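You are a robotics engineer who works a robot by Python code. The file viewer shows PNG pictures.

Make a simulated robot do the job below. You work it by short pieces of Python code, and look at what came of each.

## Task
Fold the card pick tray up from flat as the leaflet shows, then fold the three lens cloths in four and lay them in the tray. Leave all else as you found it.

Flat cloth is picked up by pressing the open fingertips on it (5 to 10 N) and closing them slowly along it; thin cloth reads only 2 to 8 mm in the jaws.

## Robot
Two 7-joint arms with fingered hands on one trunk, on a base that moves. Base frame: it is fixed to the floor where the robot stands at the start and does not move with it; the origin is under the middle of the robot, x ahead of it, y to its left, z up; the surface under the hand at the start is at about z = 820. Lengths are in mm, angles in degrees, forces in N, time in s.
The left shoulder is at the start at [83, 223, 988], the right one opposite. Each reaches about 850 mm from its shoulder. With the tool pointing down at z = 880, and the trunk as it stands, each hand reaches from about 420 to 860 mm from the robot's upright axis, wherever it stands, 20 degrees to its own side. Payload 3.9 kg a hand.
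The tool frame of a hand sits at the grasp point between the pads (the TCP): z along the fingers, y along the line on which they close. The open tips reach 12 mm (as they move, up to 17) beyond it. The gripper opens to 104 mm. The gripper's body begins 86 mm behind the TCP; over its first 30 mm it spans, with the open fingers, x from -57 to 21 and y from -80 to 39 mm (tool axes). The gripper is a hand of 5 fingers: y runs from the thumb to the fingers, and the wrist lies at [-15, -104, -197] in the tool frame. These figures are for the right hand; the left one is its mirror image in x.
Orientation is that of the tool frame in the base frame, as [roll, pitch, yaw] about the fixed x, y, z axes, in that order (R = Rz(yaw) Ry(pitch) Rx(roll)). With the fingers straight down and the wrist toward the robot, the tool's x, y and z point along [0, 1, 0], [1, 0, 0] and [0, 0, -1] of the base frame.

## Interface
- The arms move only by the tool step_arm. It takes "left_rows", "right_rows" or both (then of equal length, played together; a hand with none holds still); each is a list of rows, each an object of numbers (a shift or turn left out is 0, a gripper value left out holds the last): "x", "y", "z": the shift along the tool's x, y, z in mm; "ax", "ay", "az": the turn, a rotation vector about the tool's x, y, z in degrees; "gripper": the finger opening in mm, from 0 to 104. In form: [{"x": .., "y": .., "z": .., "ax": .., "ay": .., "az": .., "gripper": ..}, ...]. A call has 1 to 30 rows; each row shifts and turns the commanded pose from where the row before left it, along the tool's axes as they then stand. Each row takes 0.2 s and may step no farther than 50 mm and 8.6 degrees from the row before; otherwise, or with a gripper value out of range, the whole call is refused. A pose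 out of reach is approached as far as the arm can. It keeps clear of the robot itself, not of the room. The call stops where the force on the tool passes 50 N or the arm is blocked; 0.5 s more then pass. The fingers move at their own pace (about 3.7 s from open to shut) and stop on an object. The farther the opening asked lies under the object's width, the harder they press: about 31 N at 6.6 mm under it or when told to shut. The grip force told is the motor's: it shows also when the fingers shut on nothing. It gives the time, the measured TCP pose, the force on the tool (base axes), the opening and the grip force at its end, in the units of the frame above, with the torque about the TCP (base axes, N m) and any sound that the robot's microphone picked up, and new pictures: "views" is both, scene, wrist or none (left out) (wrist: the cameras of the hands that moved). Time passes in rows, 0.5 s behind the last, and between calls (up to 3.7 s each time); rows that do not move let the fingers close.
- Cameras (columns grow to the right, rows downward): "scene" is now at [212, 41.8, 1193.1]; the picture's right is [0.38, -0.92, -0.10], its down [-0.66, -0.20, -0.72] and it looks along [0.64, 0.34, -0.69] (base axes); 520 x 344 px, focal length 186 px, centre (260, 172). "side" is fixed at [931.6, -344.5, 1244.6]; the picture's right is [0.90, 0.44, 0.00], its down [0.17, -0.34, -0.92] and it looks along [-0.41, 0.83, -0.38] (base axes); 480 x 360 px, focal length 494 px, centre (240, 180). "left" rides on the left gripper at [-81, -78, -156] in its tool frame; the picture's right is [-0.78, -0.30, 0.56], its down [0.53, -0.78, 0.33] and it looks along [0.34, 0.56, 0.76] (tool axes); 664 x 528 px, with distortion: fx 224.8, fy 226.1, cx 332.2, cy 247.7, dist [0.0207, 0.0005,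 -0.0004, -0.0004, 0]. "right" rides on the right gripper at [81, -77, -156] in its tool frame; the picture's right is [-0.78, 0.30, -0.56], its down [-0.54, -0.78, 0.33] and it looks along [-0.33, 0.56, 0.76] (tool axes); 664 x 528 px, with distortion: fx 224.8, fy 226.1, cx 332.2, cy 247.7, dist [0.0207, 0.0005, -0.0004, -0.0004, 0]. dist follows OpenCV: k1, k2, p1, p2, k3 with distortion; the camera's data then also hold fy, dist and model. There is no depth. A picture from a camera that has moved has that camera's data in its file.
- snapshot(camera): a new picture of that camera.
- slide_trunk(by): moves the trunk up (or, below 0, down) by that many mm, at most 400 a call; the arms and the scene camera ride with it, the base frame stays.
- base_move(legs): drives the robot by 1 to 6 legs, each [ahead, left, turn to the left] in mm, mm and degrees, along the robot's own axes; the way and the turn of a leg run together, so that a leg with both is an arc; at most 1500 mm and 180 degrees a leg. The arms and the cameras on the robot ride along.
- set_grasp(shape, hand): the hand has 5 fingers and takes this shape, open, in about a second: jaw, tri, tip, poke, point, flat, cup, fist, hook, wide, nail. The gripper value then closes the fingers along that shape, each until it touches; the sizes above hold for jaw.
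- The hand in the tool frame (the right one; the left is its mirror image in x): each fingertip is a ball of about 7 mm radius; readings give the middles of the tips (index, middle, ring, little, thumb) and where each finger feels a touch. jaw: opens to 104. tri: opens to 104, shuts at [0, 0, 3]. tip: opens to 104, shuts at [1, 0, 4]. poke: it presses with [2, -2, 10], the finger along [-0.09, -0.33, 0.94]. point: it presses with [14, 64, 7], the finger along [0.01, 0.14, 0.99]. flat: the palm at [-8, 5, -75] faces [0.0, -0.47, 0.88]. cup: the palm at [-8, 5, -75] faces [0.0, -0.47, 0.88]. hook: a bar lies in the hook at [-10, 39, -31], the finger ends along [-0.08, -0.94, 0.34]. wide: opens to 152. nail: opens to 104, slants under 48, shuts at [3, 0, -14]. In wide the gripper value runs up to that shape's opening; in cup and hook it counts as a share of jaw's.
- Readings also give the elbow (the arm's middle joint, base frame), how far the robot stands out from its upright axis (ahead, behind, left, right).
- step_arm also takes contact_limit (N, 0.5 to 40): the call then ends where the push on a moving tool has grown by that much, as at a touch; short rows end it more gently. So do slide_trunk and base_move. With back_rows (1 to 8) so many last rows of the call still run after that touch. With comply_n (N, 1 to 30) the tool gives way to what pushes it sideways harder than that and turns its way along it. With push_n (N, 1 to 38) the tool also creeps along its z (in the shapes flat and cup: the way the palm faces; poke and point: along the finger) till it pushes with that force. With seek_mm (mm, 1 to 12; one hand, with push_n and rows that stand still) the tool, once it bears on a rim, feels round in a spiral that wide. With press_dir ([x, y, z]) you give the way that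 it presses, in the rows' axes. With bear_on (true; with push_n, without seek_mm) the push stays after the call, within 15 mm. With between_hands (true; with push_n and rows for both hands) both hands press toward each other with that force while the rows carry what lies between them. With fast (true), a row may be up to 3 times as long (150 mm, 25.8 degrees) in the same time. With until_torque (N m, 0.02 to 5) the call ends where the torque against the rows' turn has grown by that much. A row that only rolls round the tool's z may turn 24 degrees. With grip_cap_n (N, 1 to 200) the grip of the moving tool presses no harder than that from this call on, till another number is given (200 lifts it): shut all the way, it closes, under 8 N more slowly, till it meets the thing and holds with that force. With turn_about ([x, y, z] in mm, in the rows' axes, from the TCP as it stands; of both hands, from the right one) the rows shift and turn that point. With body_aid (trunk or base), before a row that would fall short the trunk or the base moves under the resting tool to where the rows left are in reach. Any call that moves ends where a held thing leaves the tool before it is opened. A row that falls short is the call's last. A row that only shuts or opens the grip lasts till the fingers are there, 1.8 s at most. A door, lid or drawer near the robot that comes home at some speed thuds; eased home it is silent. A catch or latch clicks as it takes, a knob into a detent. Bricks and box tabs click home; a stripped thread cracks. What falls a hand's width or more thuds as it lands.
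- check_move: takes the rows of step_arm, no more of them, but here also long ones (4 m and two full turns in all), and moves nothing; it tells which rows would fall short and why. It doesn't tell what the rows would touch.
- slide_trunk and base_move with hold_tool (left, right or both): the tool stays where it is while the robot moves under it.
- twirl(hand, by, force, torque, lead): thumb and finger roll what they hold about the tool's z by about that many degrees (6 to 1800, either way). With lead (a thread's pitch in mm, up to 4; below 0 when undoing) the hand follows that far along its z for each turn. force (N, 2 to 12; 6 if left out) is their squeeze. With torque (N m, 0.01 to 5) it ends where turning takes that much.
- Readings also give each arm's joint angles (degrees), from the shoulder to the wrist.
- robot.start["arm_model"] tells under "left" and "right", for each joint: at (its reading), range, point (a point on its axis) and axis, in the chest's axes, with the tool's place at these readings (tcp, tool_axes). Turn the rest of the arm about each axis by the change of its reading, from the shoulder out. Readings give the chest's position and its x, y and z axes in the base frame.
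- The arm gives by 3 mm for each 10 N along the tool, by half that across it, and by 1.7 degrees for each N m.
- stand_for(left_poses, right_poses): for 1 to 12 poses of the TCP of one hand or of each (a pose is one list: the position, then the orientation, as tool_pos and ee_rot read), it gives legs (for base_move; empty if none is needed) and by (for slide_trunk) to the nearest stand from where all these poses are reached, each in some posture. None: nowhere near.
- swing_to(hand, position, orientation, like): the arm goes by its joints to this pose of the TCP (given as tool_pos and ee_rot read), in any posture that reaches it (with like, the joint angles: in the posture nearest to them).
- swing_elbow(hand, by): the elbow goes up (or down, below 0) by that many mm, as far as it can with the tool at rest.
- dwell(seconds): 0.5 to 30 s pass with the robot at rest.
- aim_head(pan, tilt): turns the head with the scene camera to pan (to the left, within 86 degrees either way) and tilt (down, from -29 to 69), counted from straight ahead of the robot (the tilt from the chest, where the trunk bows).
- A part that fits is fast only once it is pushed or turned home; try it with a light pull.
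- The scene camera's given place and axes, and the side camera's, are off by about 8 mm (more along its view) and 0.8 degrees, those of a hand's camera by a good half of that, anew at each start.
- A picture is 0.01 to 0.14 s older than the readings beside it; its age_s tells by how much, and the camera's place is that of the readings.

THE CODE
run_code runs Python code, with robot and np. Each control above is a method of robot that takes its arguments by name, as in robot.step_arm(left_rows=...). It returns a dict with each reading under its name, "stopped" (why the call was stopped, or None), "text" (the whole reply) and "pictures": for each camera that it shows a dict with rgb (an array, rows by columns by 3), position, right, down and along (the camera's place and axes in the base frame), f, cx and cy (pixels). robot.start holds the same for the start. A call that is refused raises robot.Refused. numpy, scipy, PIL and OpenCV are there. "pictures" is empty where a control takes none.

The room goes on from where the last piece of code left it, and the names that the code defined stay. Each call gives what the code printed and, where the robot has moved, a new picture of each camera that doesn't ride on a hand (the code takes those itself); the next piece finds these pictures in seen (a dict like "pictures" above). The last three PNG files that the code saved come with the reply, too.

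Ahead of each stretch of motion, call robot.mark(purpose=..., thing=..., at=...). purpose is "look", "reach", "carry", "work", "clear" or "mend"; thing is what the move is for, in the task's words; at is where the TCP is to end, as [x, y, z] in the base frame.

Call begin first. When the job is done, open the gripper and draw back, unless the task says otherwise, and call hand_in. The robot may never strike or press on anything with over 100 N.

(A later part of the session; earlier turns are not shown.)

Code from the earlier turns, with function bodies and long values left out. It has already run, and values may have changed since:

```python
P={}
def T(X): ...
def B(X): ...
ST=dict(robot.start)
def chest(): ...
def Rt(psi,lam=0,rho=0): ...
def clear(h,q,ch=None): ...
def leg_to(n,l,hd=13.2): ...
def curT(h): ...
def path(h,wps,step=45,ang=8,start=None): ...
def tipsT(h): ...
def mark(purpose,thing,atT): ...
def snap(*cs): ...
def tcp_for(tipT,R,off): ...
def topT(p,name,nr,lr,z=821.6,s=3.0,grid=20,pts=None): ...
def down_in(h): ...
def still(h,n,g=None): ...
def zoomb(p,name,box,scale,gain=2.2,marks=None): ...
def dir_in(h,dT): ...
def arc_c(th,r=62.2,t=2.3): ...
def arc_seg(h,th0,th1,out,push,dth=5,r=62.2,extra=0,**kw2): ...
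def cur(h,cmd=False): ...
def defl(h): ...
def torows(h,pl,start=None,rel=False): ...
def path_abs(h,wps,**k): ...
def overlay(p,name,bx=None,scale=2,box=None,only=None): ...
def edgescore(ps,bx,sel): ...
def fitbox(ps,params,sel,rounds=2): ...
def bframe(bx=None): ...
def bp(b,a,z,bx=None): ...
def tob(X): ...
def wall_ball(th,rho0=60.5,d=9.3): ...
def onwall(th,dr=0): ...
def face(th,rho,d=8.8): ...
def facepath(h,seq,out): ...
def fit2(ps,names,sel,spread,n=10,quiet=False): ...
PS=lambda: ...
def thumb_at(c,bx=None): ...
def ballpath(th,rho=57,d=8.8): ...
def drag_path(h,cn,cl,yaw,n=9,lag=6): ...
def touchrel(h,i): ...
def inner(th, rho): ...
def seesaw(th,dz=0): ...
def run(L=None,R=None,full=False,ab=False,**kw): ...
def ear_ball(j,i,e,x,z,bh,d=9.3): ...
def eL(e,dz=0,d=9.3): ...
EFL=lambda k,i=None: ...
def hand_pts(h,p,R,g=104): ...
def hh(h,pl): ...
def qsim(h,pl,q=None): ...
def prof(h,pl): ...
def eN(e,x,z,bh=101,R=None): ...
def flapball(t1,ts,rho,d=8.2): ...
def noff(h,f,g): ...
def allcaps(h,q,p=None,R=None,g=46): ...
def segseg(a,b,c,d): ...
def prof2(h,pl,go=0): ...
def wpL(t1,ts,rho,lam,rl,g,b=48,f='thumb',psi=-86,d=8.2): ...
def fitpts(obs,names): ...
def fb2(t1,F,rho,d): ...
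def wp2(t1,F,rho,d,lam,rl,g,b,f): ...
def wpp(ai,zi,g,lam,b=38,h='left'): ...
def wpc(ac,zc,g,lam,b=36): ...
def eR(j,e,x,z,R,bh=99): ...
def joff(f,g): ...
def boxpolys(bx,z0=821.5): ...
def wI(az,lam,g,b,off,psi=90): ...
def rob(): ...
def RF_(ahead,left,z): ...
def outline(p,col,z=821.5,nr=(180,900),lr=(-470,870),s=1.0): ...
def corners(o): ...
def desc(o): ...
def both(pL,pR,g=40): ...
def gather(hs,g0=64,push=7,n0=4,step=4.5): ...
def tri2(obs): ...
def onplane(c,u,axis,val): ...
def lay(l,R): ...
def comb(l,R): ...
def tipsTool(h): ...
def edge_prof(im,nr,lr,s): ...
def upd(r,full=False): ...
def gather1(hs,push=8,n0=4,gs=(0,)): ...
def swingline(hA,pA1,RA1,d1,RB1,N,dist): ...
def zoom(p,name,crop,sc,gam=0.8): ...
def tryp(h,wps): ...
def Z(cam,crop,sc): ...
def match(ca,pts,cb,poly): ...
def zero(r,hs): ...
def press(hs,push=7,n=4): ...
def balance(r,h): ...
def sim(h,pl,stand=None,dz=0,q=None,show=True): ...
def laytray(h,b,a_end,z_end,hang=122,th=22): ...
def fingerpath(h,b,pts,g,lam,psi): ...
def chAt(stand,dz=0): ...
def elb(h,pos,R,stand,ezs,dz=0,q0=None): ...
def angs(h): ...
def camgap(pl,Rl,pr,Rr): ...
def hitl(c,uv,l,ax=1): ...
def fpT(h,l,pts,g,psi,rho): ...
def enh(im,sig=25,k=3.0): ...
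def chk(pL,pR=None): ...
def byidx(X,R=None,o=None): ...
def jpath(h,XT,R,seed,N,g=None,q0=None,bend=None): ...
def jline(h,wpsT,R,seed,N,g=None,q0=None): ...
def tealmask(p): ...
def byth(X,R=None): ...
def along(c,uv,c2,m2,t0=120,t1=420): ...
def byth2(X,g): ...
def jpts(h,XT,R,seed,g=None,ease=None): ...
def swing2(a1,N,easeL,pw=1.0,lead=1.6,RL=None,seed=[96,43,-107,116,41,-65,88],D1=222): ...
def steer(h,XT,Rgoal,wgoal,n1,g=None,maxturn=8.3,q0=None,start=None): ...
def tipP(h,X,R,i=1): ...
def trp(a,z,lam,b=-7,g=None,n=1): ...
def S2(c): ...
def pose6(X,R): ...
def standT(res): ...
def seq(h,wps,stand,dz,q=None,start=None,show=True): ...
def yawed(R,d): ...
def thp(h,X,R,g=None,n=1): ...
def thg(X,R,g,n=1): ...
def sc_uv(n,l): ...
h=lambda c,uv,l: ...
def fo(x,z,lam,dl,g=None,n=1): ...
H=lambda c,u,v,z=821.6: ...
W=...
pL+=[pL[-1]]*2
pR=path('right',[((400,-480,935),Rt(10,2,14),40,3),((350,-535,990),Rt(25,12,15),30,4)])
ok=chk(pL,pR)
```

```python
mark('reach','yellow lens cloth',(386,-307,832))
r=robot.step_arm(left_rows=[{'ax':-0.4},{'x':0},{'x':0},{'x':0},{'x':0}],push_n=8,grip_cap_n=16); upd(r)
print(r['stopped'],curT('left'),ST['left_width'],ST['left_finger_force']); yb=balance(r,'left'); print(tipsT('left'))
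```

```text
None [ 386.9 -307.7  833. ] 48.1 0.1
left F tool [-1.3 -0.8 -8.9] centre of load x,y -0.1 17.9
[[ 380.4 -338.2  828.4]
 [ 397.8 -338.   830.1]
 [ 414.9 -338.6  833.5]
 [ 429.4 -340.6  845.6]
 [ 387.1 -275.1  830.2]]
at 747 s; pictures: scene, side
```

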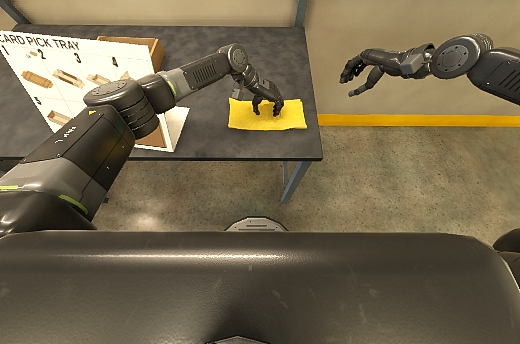

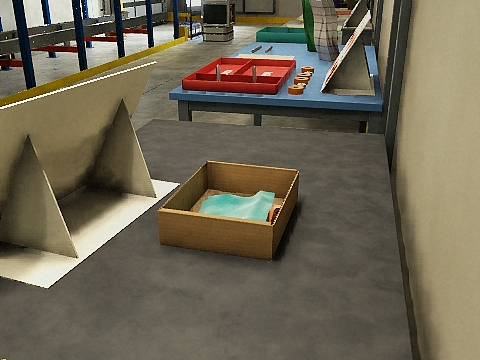

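```python
r=robot.step_arm(left_rows=[{'ax':-0.62},{'x':0},{'gripper':0},{'x':0},{'x':0}],push_n=8,grip_cap_n=16); upd(r)
print(r['time'],r['stopped'],curT('left'),ST['left_width'],ST['left_finger_force']); yb=balance(r,'left'); print(tipsT('left'))
snap('right','scene','left')
zoom(P['left'],'/tmp/left.png',(100,60,664,528),2.2,0.9)
zoom(P['right'],'/tmp/right.png',(70,130,330,340),5,0.9)
topT(P['scene'],'/tmp/top.png',(260,520),(-500,-120),z=824,s=3,grid=20);
```

```text
749.8 None [ 387.3 -307.1  834.2] 0.0 16.0
left F tool [-0.2 -0.8 -7.3] centre of load x,y -0.6 -13.0
[[ 384.4 -310.7  830.1]
 [ 398.7 -311.3  830.9]
 [ 414.8 -306.4  834.4]
 [ 429.5 -309.7  846. ]
 [ 389.9 -296.3  829.9]]
at 750 s; pictures: scene, side, left.png, right.png, top.png
```

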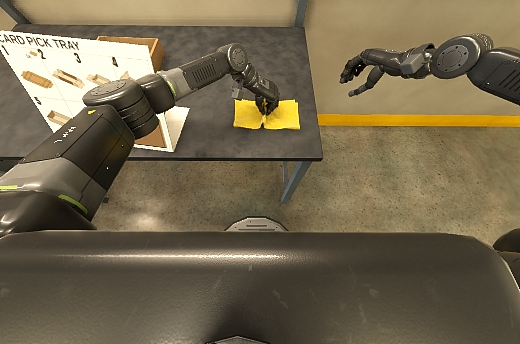

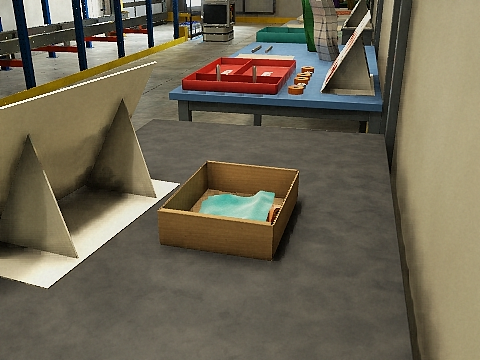

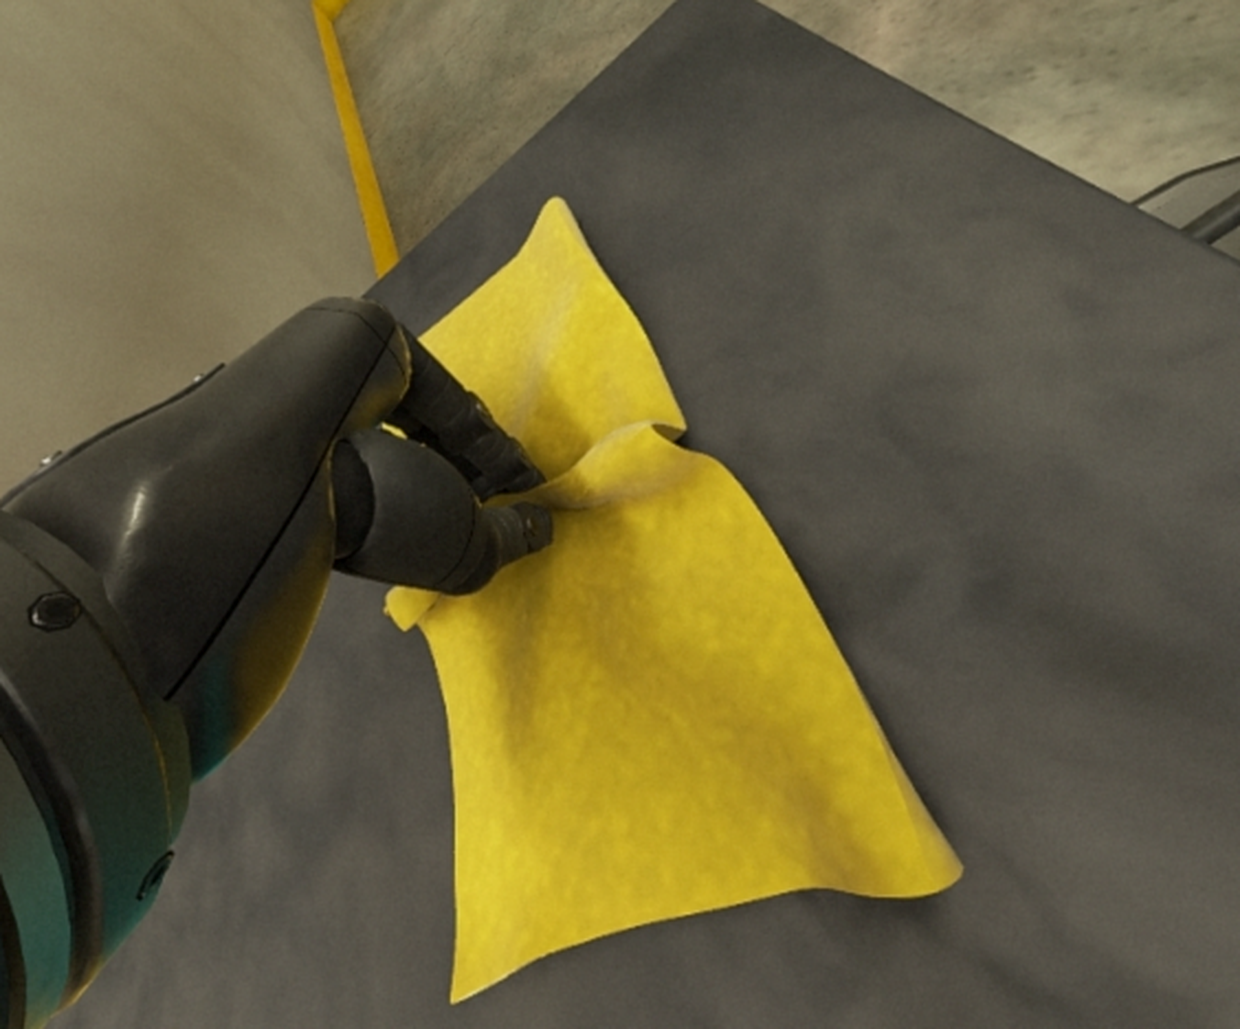

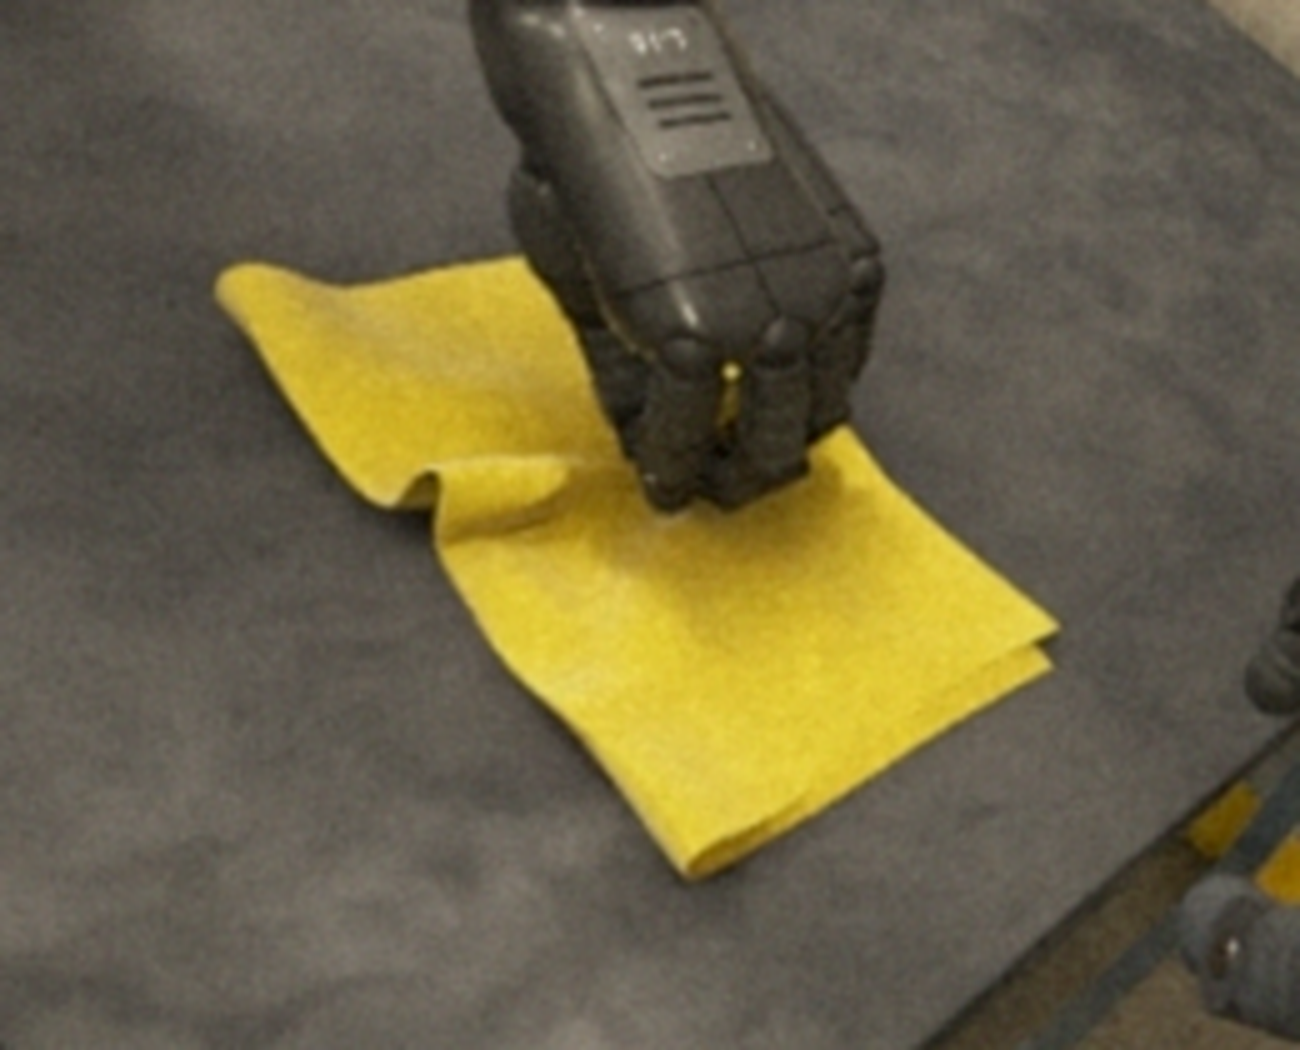

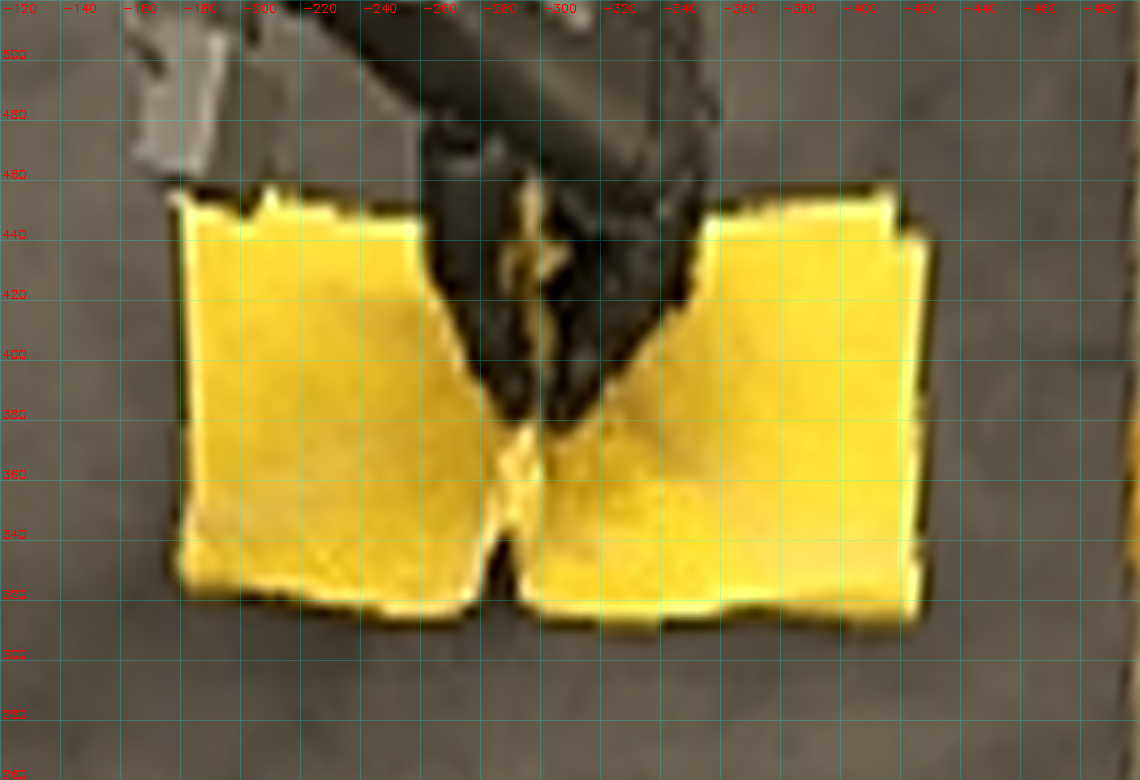

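```python
p0,R0=cur('left')
pl=[(p0+np.array([0,0,dz]),R0,None) for dz in (4,10,18,27,36,46,56,66,76)]
mark('work','yellow lens cloth',T(pl[-1][0]))
r=run(L=pl,grip_cap_n=14)
snap('right','scene','left')
zoom(P['left'],'/tmp/left.png',(200,120,600,480),3,0.9)
zoom(P['right'],'/tmp/right.png',(70,100,330,340),4.5,0.9)
zoom(P['scene'],'/tmp/s.png',(205,60,325,150),9,1.0)
```

```text
t 752.1 stopped: None {'stops so far': '2, the hardest at 83 N'}
  left TCP [ 387.  -306.4  906.5] F [ 0.9  0.1 -0.2] w 0.0 gf 14.0 idx [-218.5 -586.5   81.6] thumb [-209.5 -575.5   81.6] touch [] q [75, 13, -80, 61, 101, -62, -51] clr (78, 'fore')
at 752 s; pictures: scene, side, left.png, right.png, s.png
```

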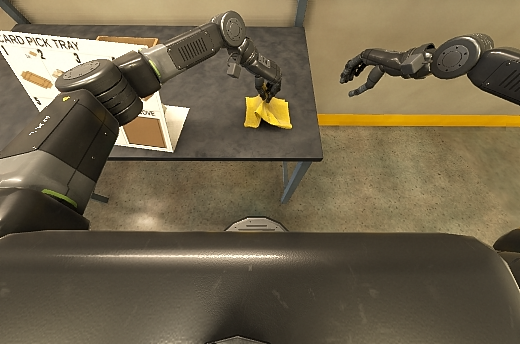

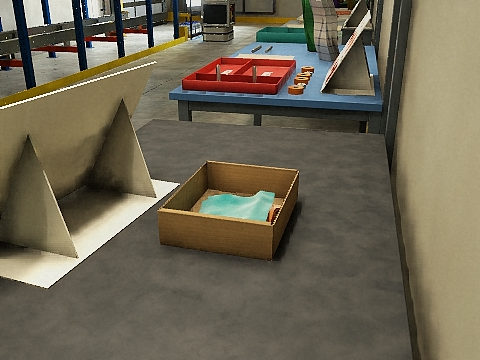

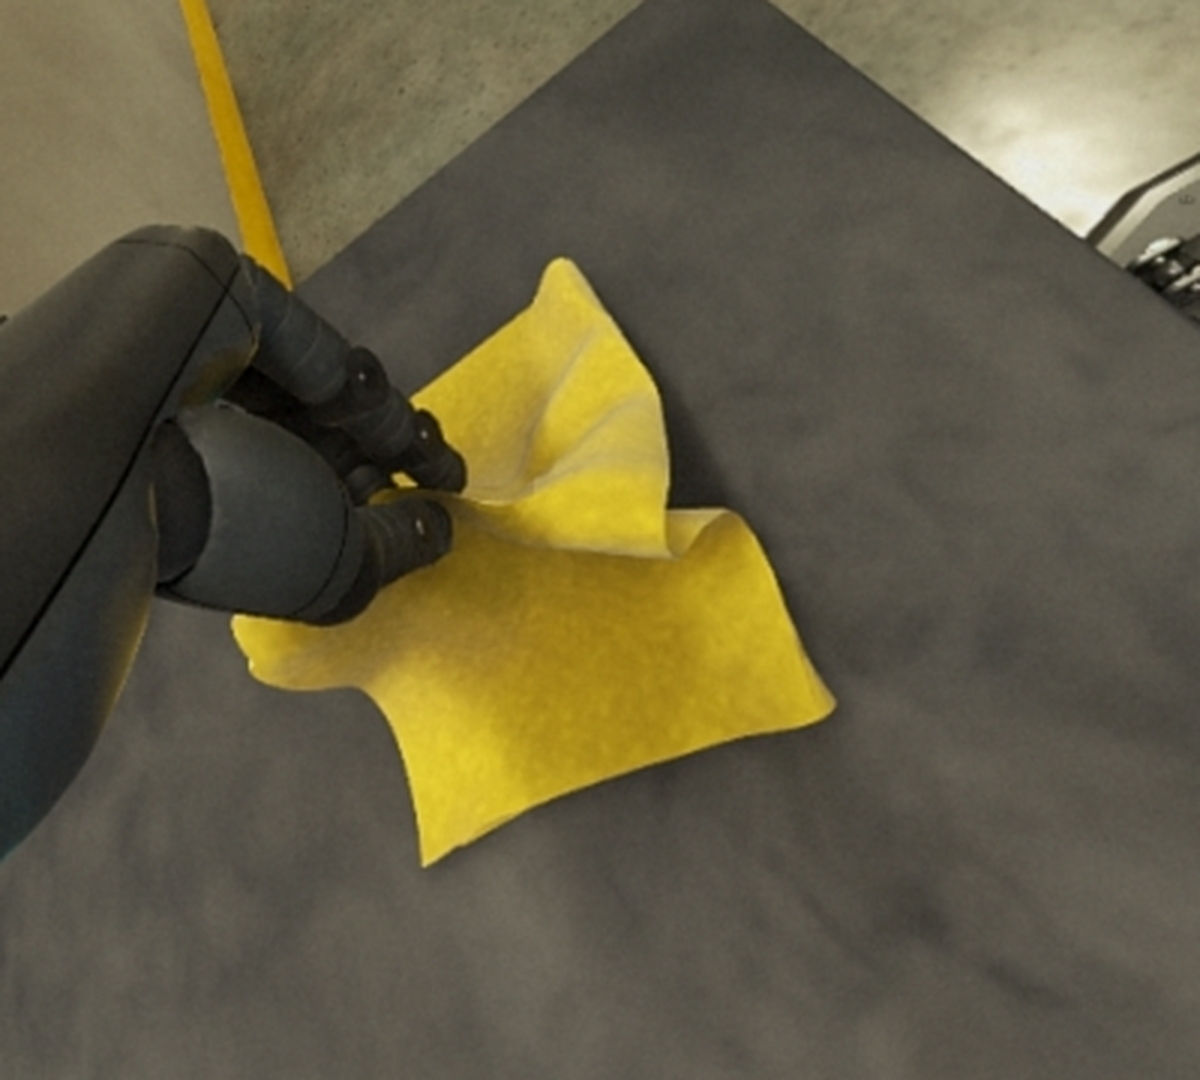

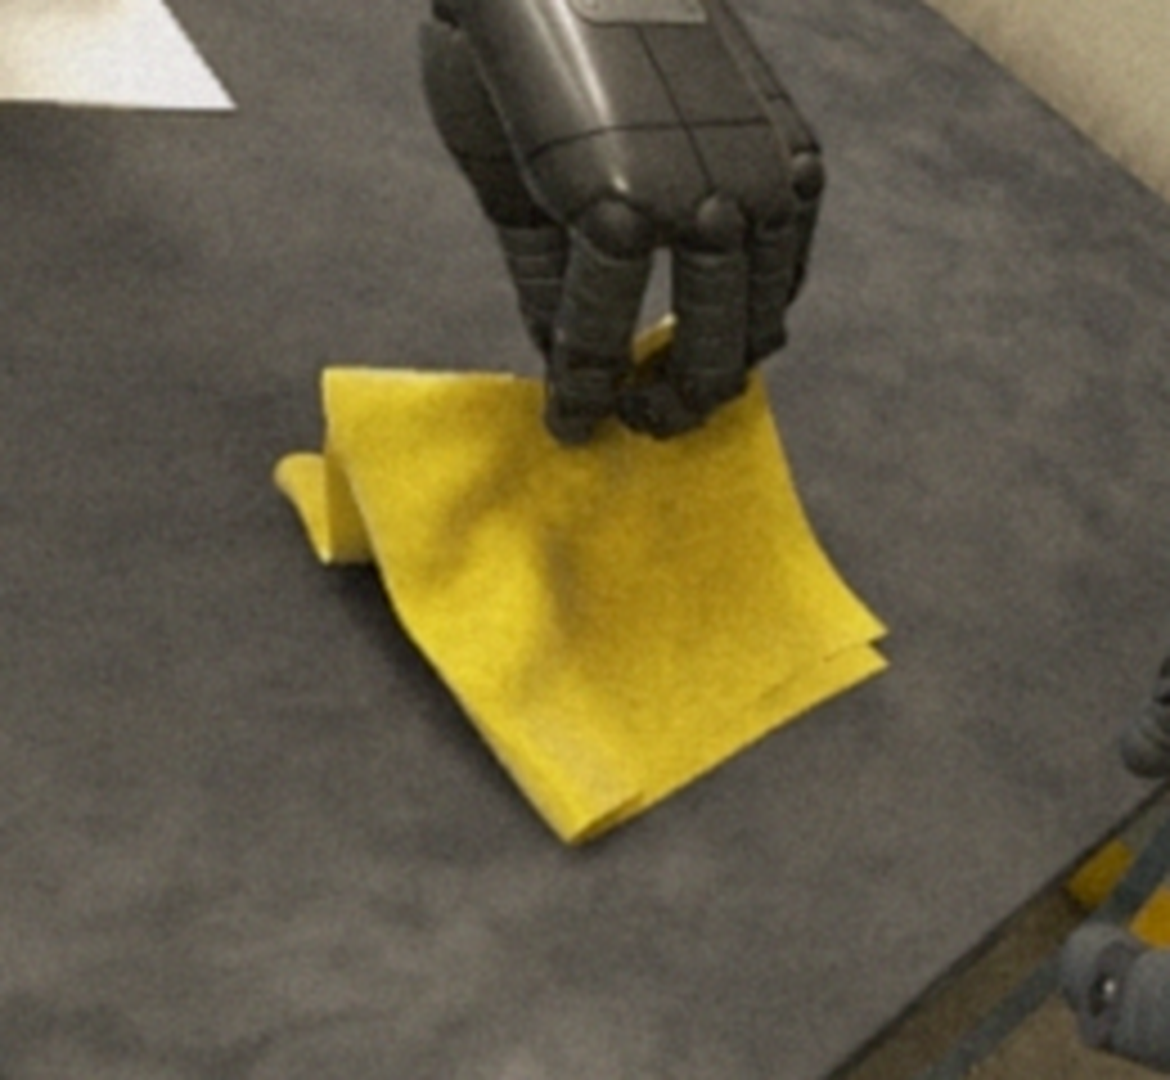

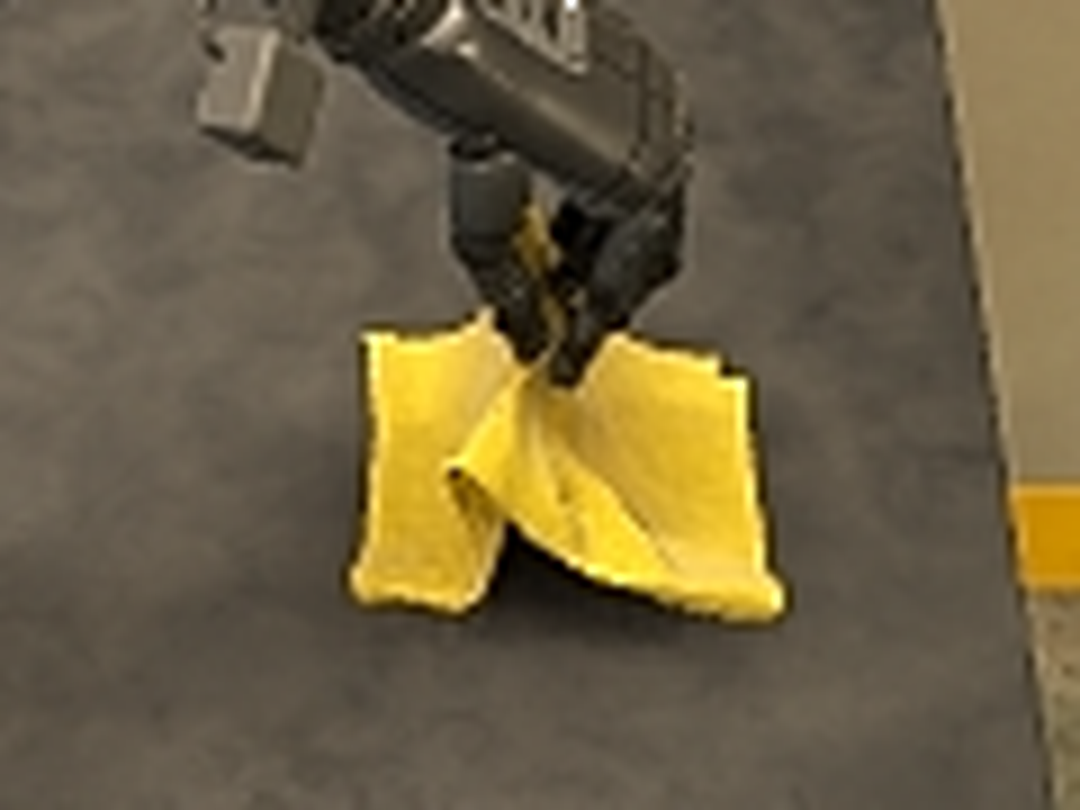

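```python
p0,R0=cur('left')
pl=[(p0+np.array([0,0,dz]),R0,None) for dz in (9,18,27,36,45,54,63,72,82)]
mark('work','yellow lens cloth',T(pl[-1][0]))
r=run(L=pl)
snap('right','scene','left')
zoom(P['left'],'/tmp/left.png',(200,120,600,480),3,0.9)
zoom(P['right'],'/tmp/right.png',(70,60,330,300),4.5,0.9)
zoom(P['scene'],'/tmp/s.png',(205,40,325,140),9,1.0)
```

```text
t 754.2 stopped: None {'stops so far': '2, the hardest at 83 N'}
  left TCP [ 387.1 -306.6  988.2] F [ 1.4 -0.2  0.2] w 0.0 gf 14.4 idx [-218.4 -586.7  163.3] thumb [-209.  -576.5  164. ] touch [] q [83, 14, -78, 64, 104, -67, -45] clr (102, 'fore')
at 754 s; pictures: scene, side, left.png, right.png, s.png
```

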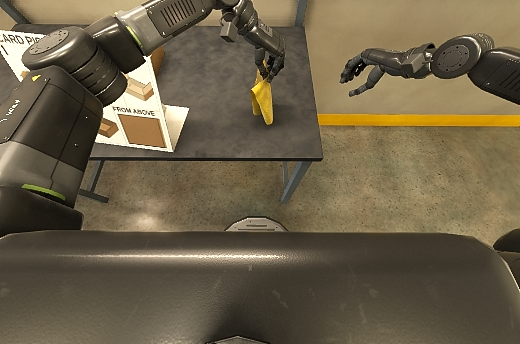

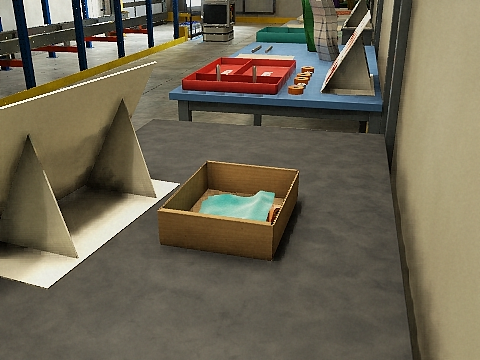

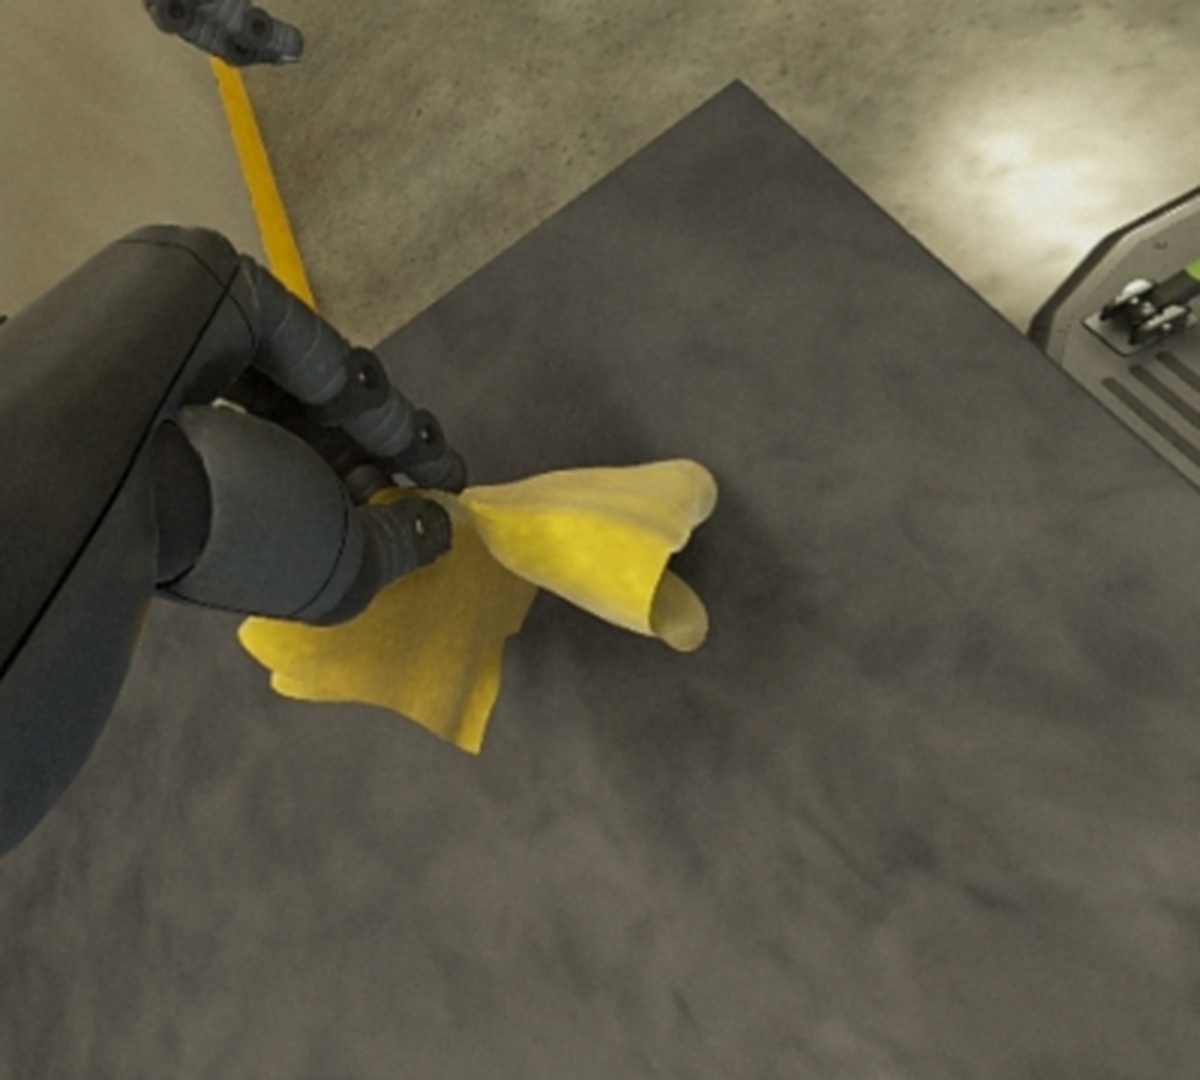

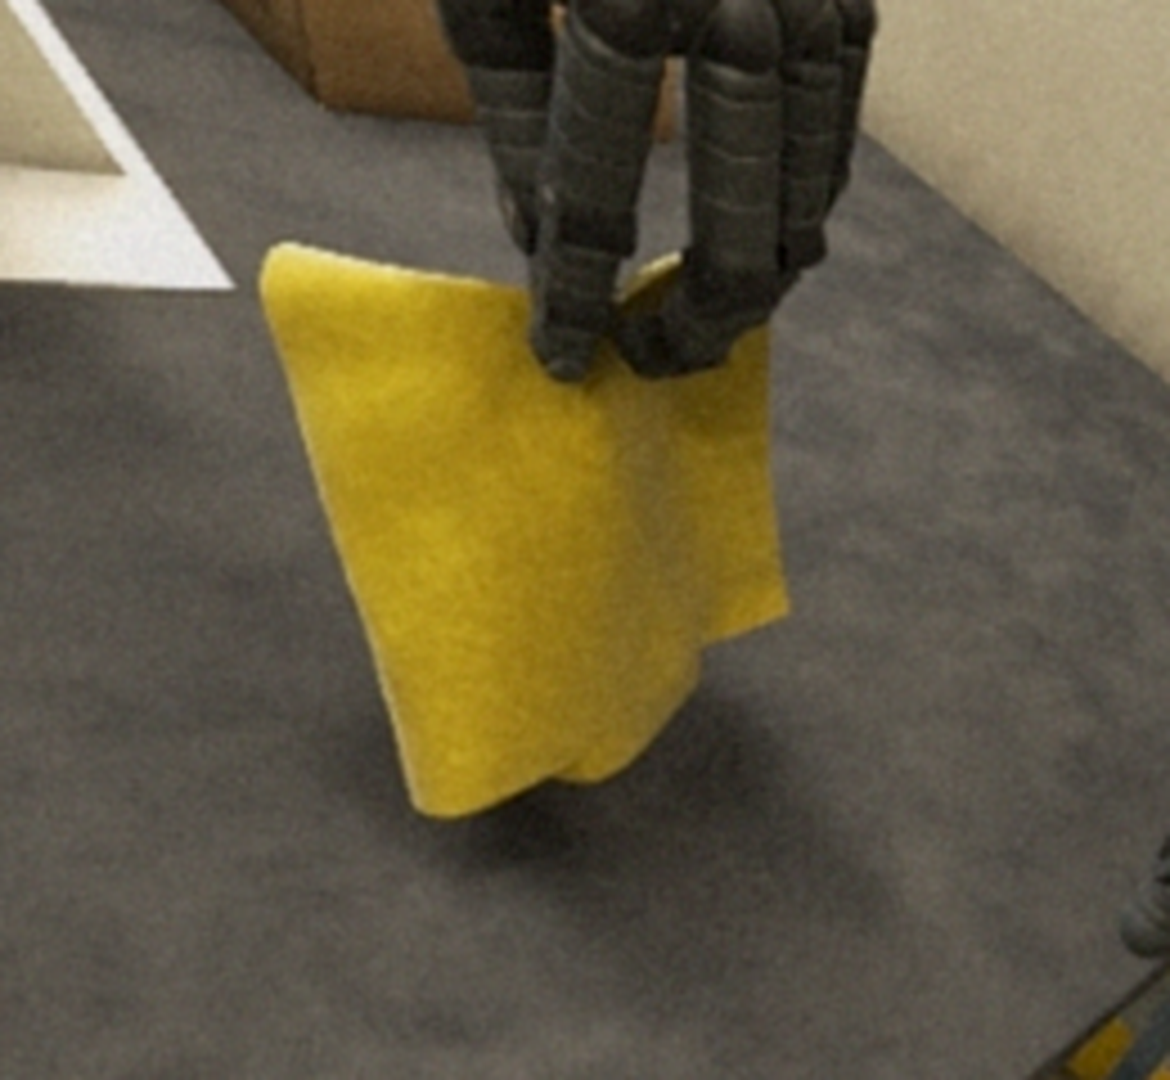

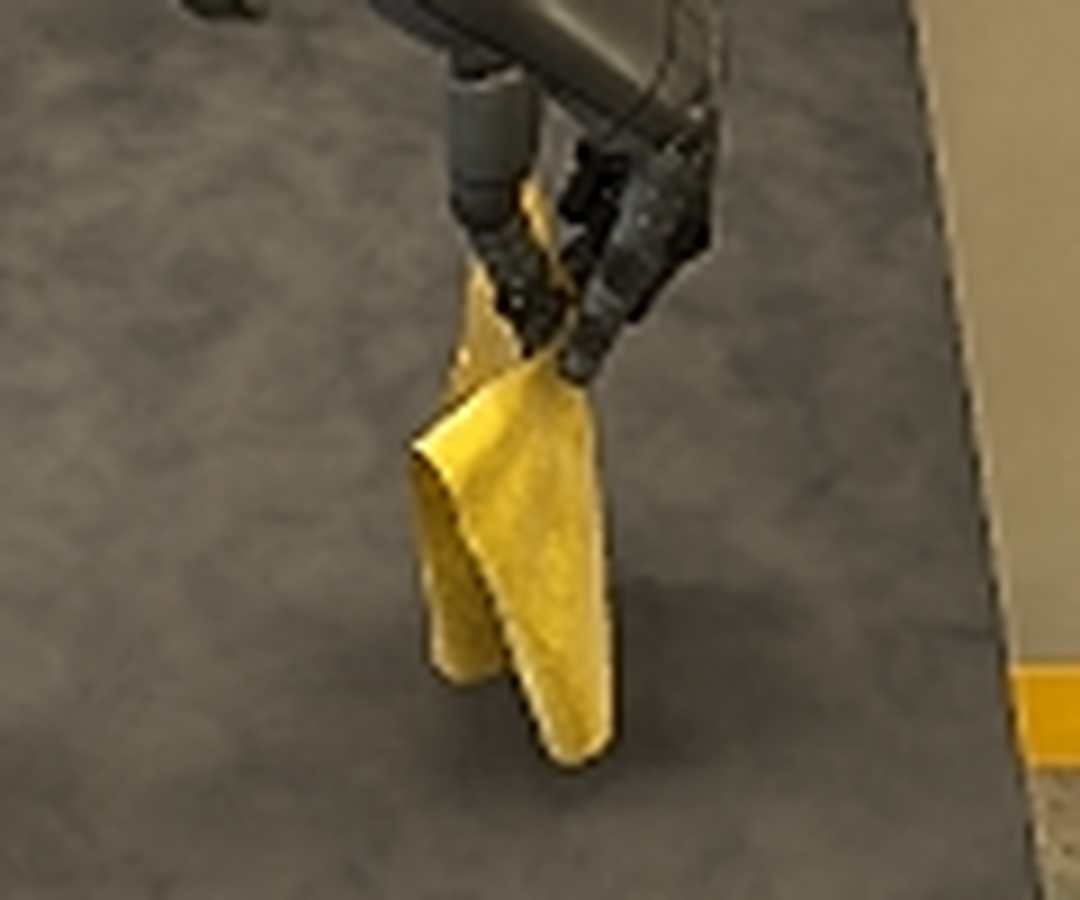

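```python
a_=Z('left',(200,120),3); b_=Z('right',(70,60),4.5); c_=Z('scene',(205,40),9)
c0=curT('left')
for nm,o in [('ridge near',[a_(652,635),b_(278,247),c_(415,447)]),('outer bottom near',[a_(705,480),b_(425,810),c_(575,760)]),('inner bottom near',[a_(695,640),c_(455,680)]),('far bottom',[a_(478,752),b_(788,610)]),('ridge far',[a_(240,632),c_(530,185)])]:
    X,e=tri2(o); print(nm,(X-c0).round(),e)
```

```text
ridge near [-41.  55. -14.] [1.9, 1.4, 2.3]
outer bottom near [ -60.   -8. -152.] [3.7, 0.6, 4.1]
inner bottom near [ -25.   43. -147.] [1.5, 1.5]
far bottom [ 104.   42. -171.] [8.8, 8.8]
ridge far [47. 17. 18.] [2.2, 2.2]
at 754 s; pictures: none, as the robot has not moved
```

```python
c,C=chest(); n0,l0,_=rob(); psi=-93.0
def drive_clear(h,q,to):
    return min(clear(h,q,(c+B([(to[0]-n0)*t,(to[1]-l0)*t,0]),C))[0] for t in np.linspace(0,1,25))
ST2=(98,225)
for z in (1120,1170,1220):
    pl=path('left',[((384,-250,z),Rt(-92,0,0),None)]); q=sim('left',pl,show=False); print(z,drive_clear('left',q,ST2),np.round(q))
    seq('left',[(bp(-3,a,zz),Rt(psi,lam,0)) for a,zz,lam in [(40,260,0),(60,180,-4),(0,100,-10),(-62,50,-12)]],ST2,0,q=q)
pr=path('right',[((290,-490,1150),Rt(30,15,15),None)]); q=sim('right',pr); print(drive_clear('right',q,ST2))
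```

```text
1120 95 [ 94.  20. -73.  64. 111. -81. -45.]
   left [626.0, 306.0, 1082.0] err 0/0 clr 126 [89, 29, -73, 70, 112, -81, -51] elbow [410.0, 584.0, 1204.0] wrist [647.0, 410.0, 1279.0]
   left [628.0, 326.0, 1002.0] err 0/0 clr 111 [83, 31, -76, 72, 107, -77, -55] elbow [404.0, 593.0, 1173.0] wrist [647.0, 416.0, 1206.0]
   left [624.0, 266.0, 922.0] err 0/0 clr 51 [79, 21, -83, 68, 99, -70, -50] elbow [421.0, 540.0, 1146.0] wrist [643.0, 334.0, 1134.0]
   left [621.0, 204.0, 872.0] err 0/0 clr 5 [76, 10, -86, 59, 95, -66, -49] elbow [429.0, 480.0, 1125.0] wrist [639.0, 265.0, 1086.0]
1170 120 [ 99.  18. -71.  60. 113. -86. -45.]
   left [626.0, 306.0, 1082.0] err 0/0 clr 134 [89, 29, -72, 70, 112, -82, -51] elbow [410.0, 584.0, 1204.0] wrist [647.0, 410.0, 1279.0]
   left [628.0, 326.0, 1002.0] err 0/0 clr 111 [83, 31, -76, 72, 107, -77, -55] elbow [404.0, 593.0, 1172.0] wrist [647.0, 416.0, 1206.0]
   left [624.0, 266.0, 922.0] err 0/0 clr 51 [79, 21, -82, 68, 99, -70, -50] elbow [421.0, 540.0, 1145.0] wrist [643.0, 334.0, 1134.0]
   left [621.0, 204.0, 872.0] err 0/0 clr 4 [76, 10, -86, 59, 95, -66, -49] elbow [429.0, 480.0, 1124.0] wrist [639.0, 265.0, 1086.0]
1220 146 [104.  14. -70.  53. 115. -91. -45.]
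   left [626.0, 306.0, 1082.0] err 0/0 clr 138 [89, 29, -72, 70, 112, -82, -51] elbow [410.0, 584.0, 1204.0] wrist [647.0, 410.0, 1279.0]
   left [628.0, 326.0, 1002.0] err 0/0 clr 111 [83, 31, -76, 72, 107, -77, -55] elbow [404.0, 593.0, 1172.0] wrist [647.0, 416.0, 1206.0]
   left [624.0, 266.0, 922.0] err 0/0 clr 51 [79, 21, -82, 68, 99, -70, -50] elbow [421.0, 540.0, 1145.0] wrist [643.0, 334.0, 1134.0]
   left [621.0, 204.0, 872.0] err 0/0 clr 4 [76, 10, -86, 59, 95, -66, -49] elbow [429.0, 480.0, 1124.0] wrist [639.0, 265.0, 1086.0]
right None 503p 496p 492p 492p [116, 75, -99, 117, 105, -46, 15] elbow [-39.0, -807.0, 1245.0]
167
at 754 s; pictures: none, as the robot has not moved
```

```python
pL=path('left',[((386,-298,1015),Rt(-90.5,0,0),None),((384,-255,1125),Rt(-92,0,0),None,4),((384,-250,1140),Rt(-92,0,0),None)])
pR=path('right',[((290,-492,1150),Rt(30,15,15),None,6)])
both(pL,pR,0); ok=chk(pL,pR)
if ok:
    mark('carry','yellow lens cloth',(630,242,1140))
    r=run(L=pL,R=pR)
    c,C=chest(); n0,l0,_=rob(); cl=(drive_clear('left',ST['left_joint angles'],ST2),drive_clear('right',ST['right_joint angles'],ST2)); print(cl)
    if r['stopped'] is None and min(cl)>70:
        r=robot.base_move(legs=[leg_to(*ST2)]); upd(r); print(r['stopped'],rob(),curT('left'),curT('right'),ST['left_joint angles'],clear('left',ST['left_joint angles']))
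    snap('right','scene','left','side')
    zoom(P['left'],'/tmp/left.png',(150,80,664,528),2.5,0.9)
    zoom(P['right'],'/tmp/right.png',(0,0,400,400),3,0.9)
```

```text
hands (171, 'palm-idx')
ok
t 758.1 stopped: None {'stops so far': '2, the hardest at 83 N'}
  left TCP [ 384.2 -249.3 1139.7] F [ 1.4  0.1 -0.1] w 0.0 gf 14.6 idx [-224.4 -529.4  314.8] thumb [-214.6 -519.5  315.5] touch [] q [96, 19, -72, 63, 112, -84, -45] clr (173, 'fore')
  right TCP [ 290.4 -491.7 1150. ] F [-0.  -0.2  0.3] w 30.7 gf 0.0 idx [-282.2 -756.8  332.1] thumb [-315.3 -786.4  319.5] touch [] q [115, 76, -98, 117, 106, -47, 14] clr (495, 'palm')
(103, 168)
None (np.float64(94.1), np.float64(226.6), 0.10000000000000142) [ 626.4  252.3 1139.2] [ 534.1    9.7 1150.6] [95.6, 18.7, -71.7, 62.7, 111.6, -83.5, -44.8] (131, 'upper')
at 762 s; pictures: scene, side, left.png, right.png
```

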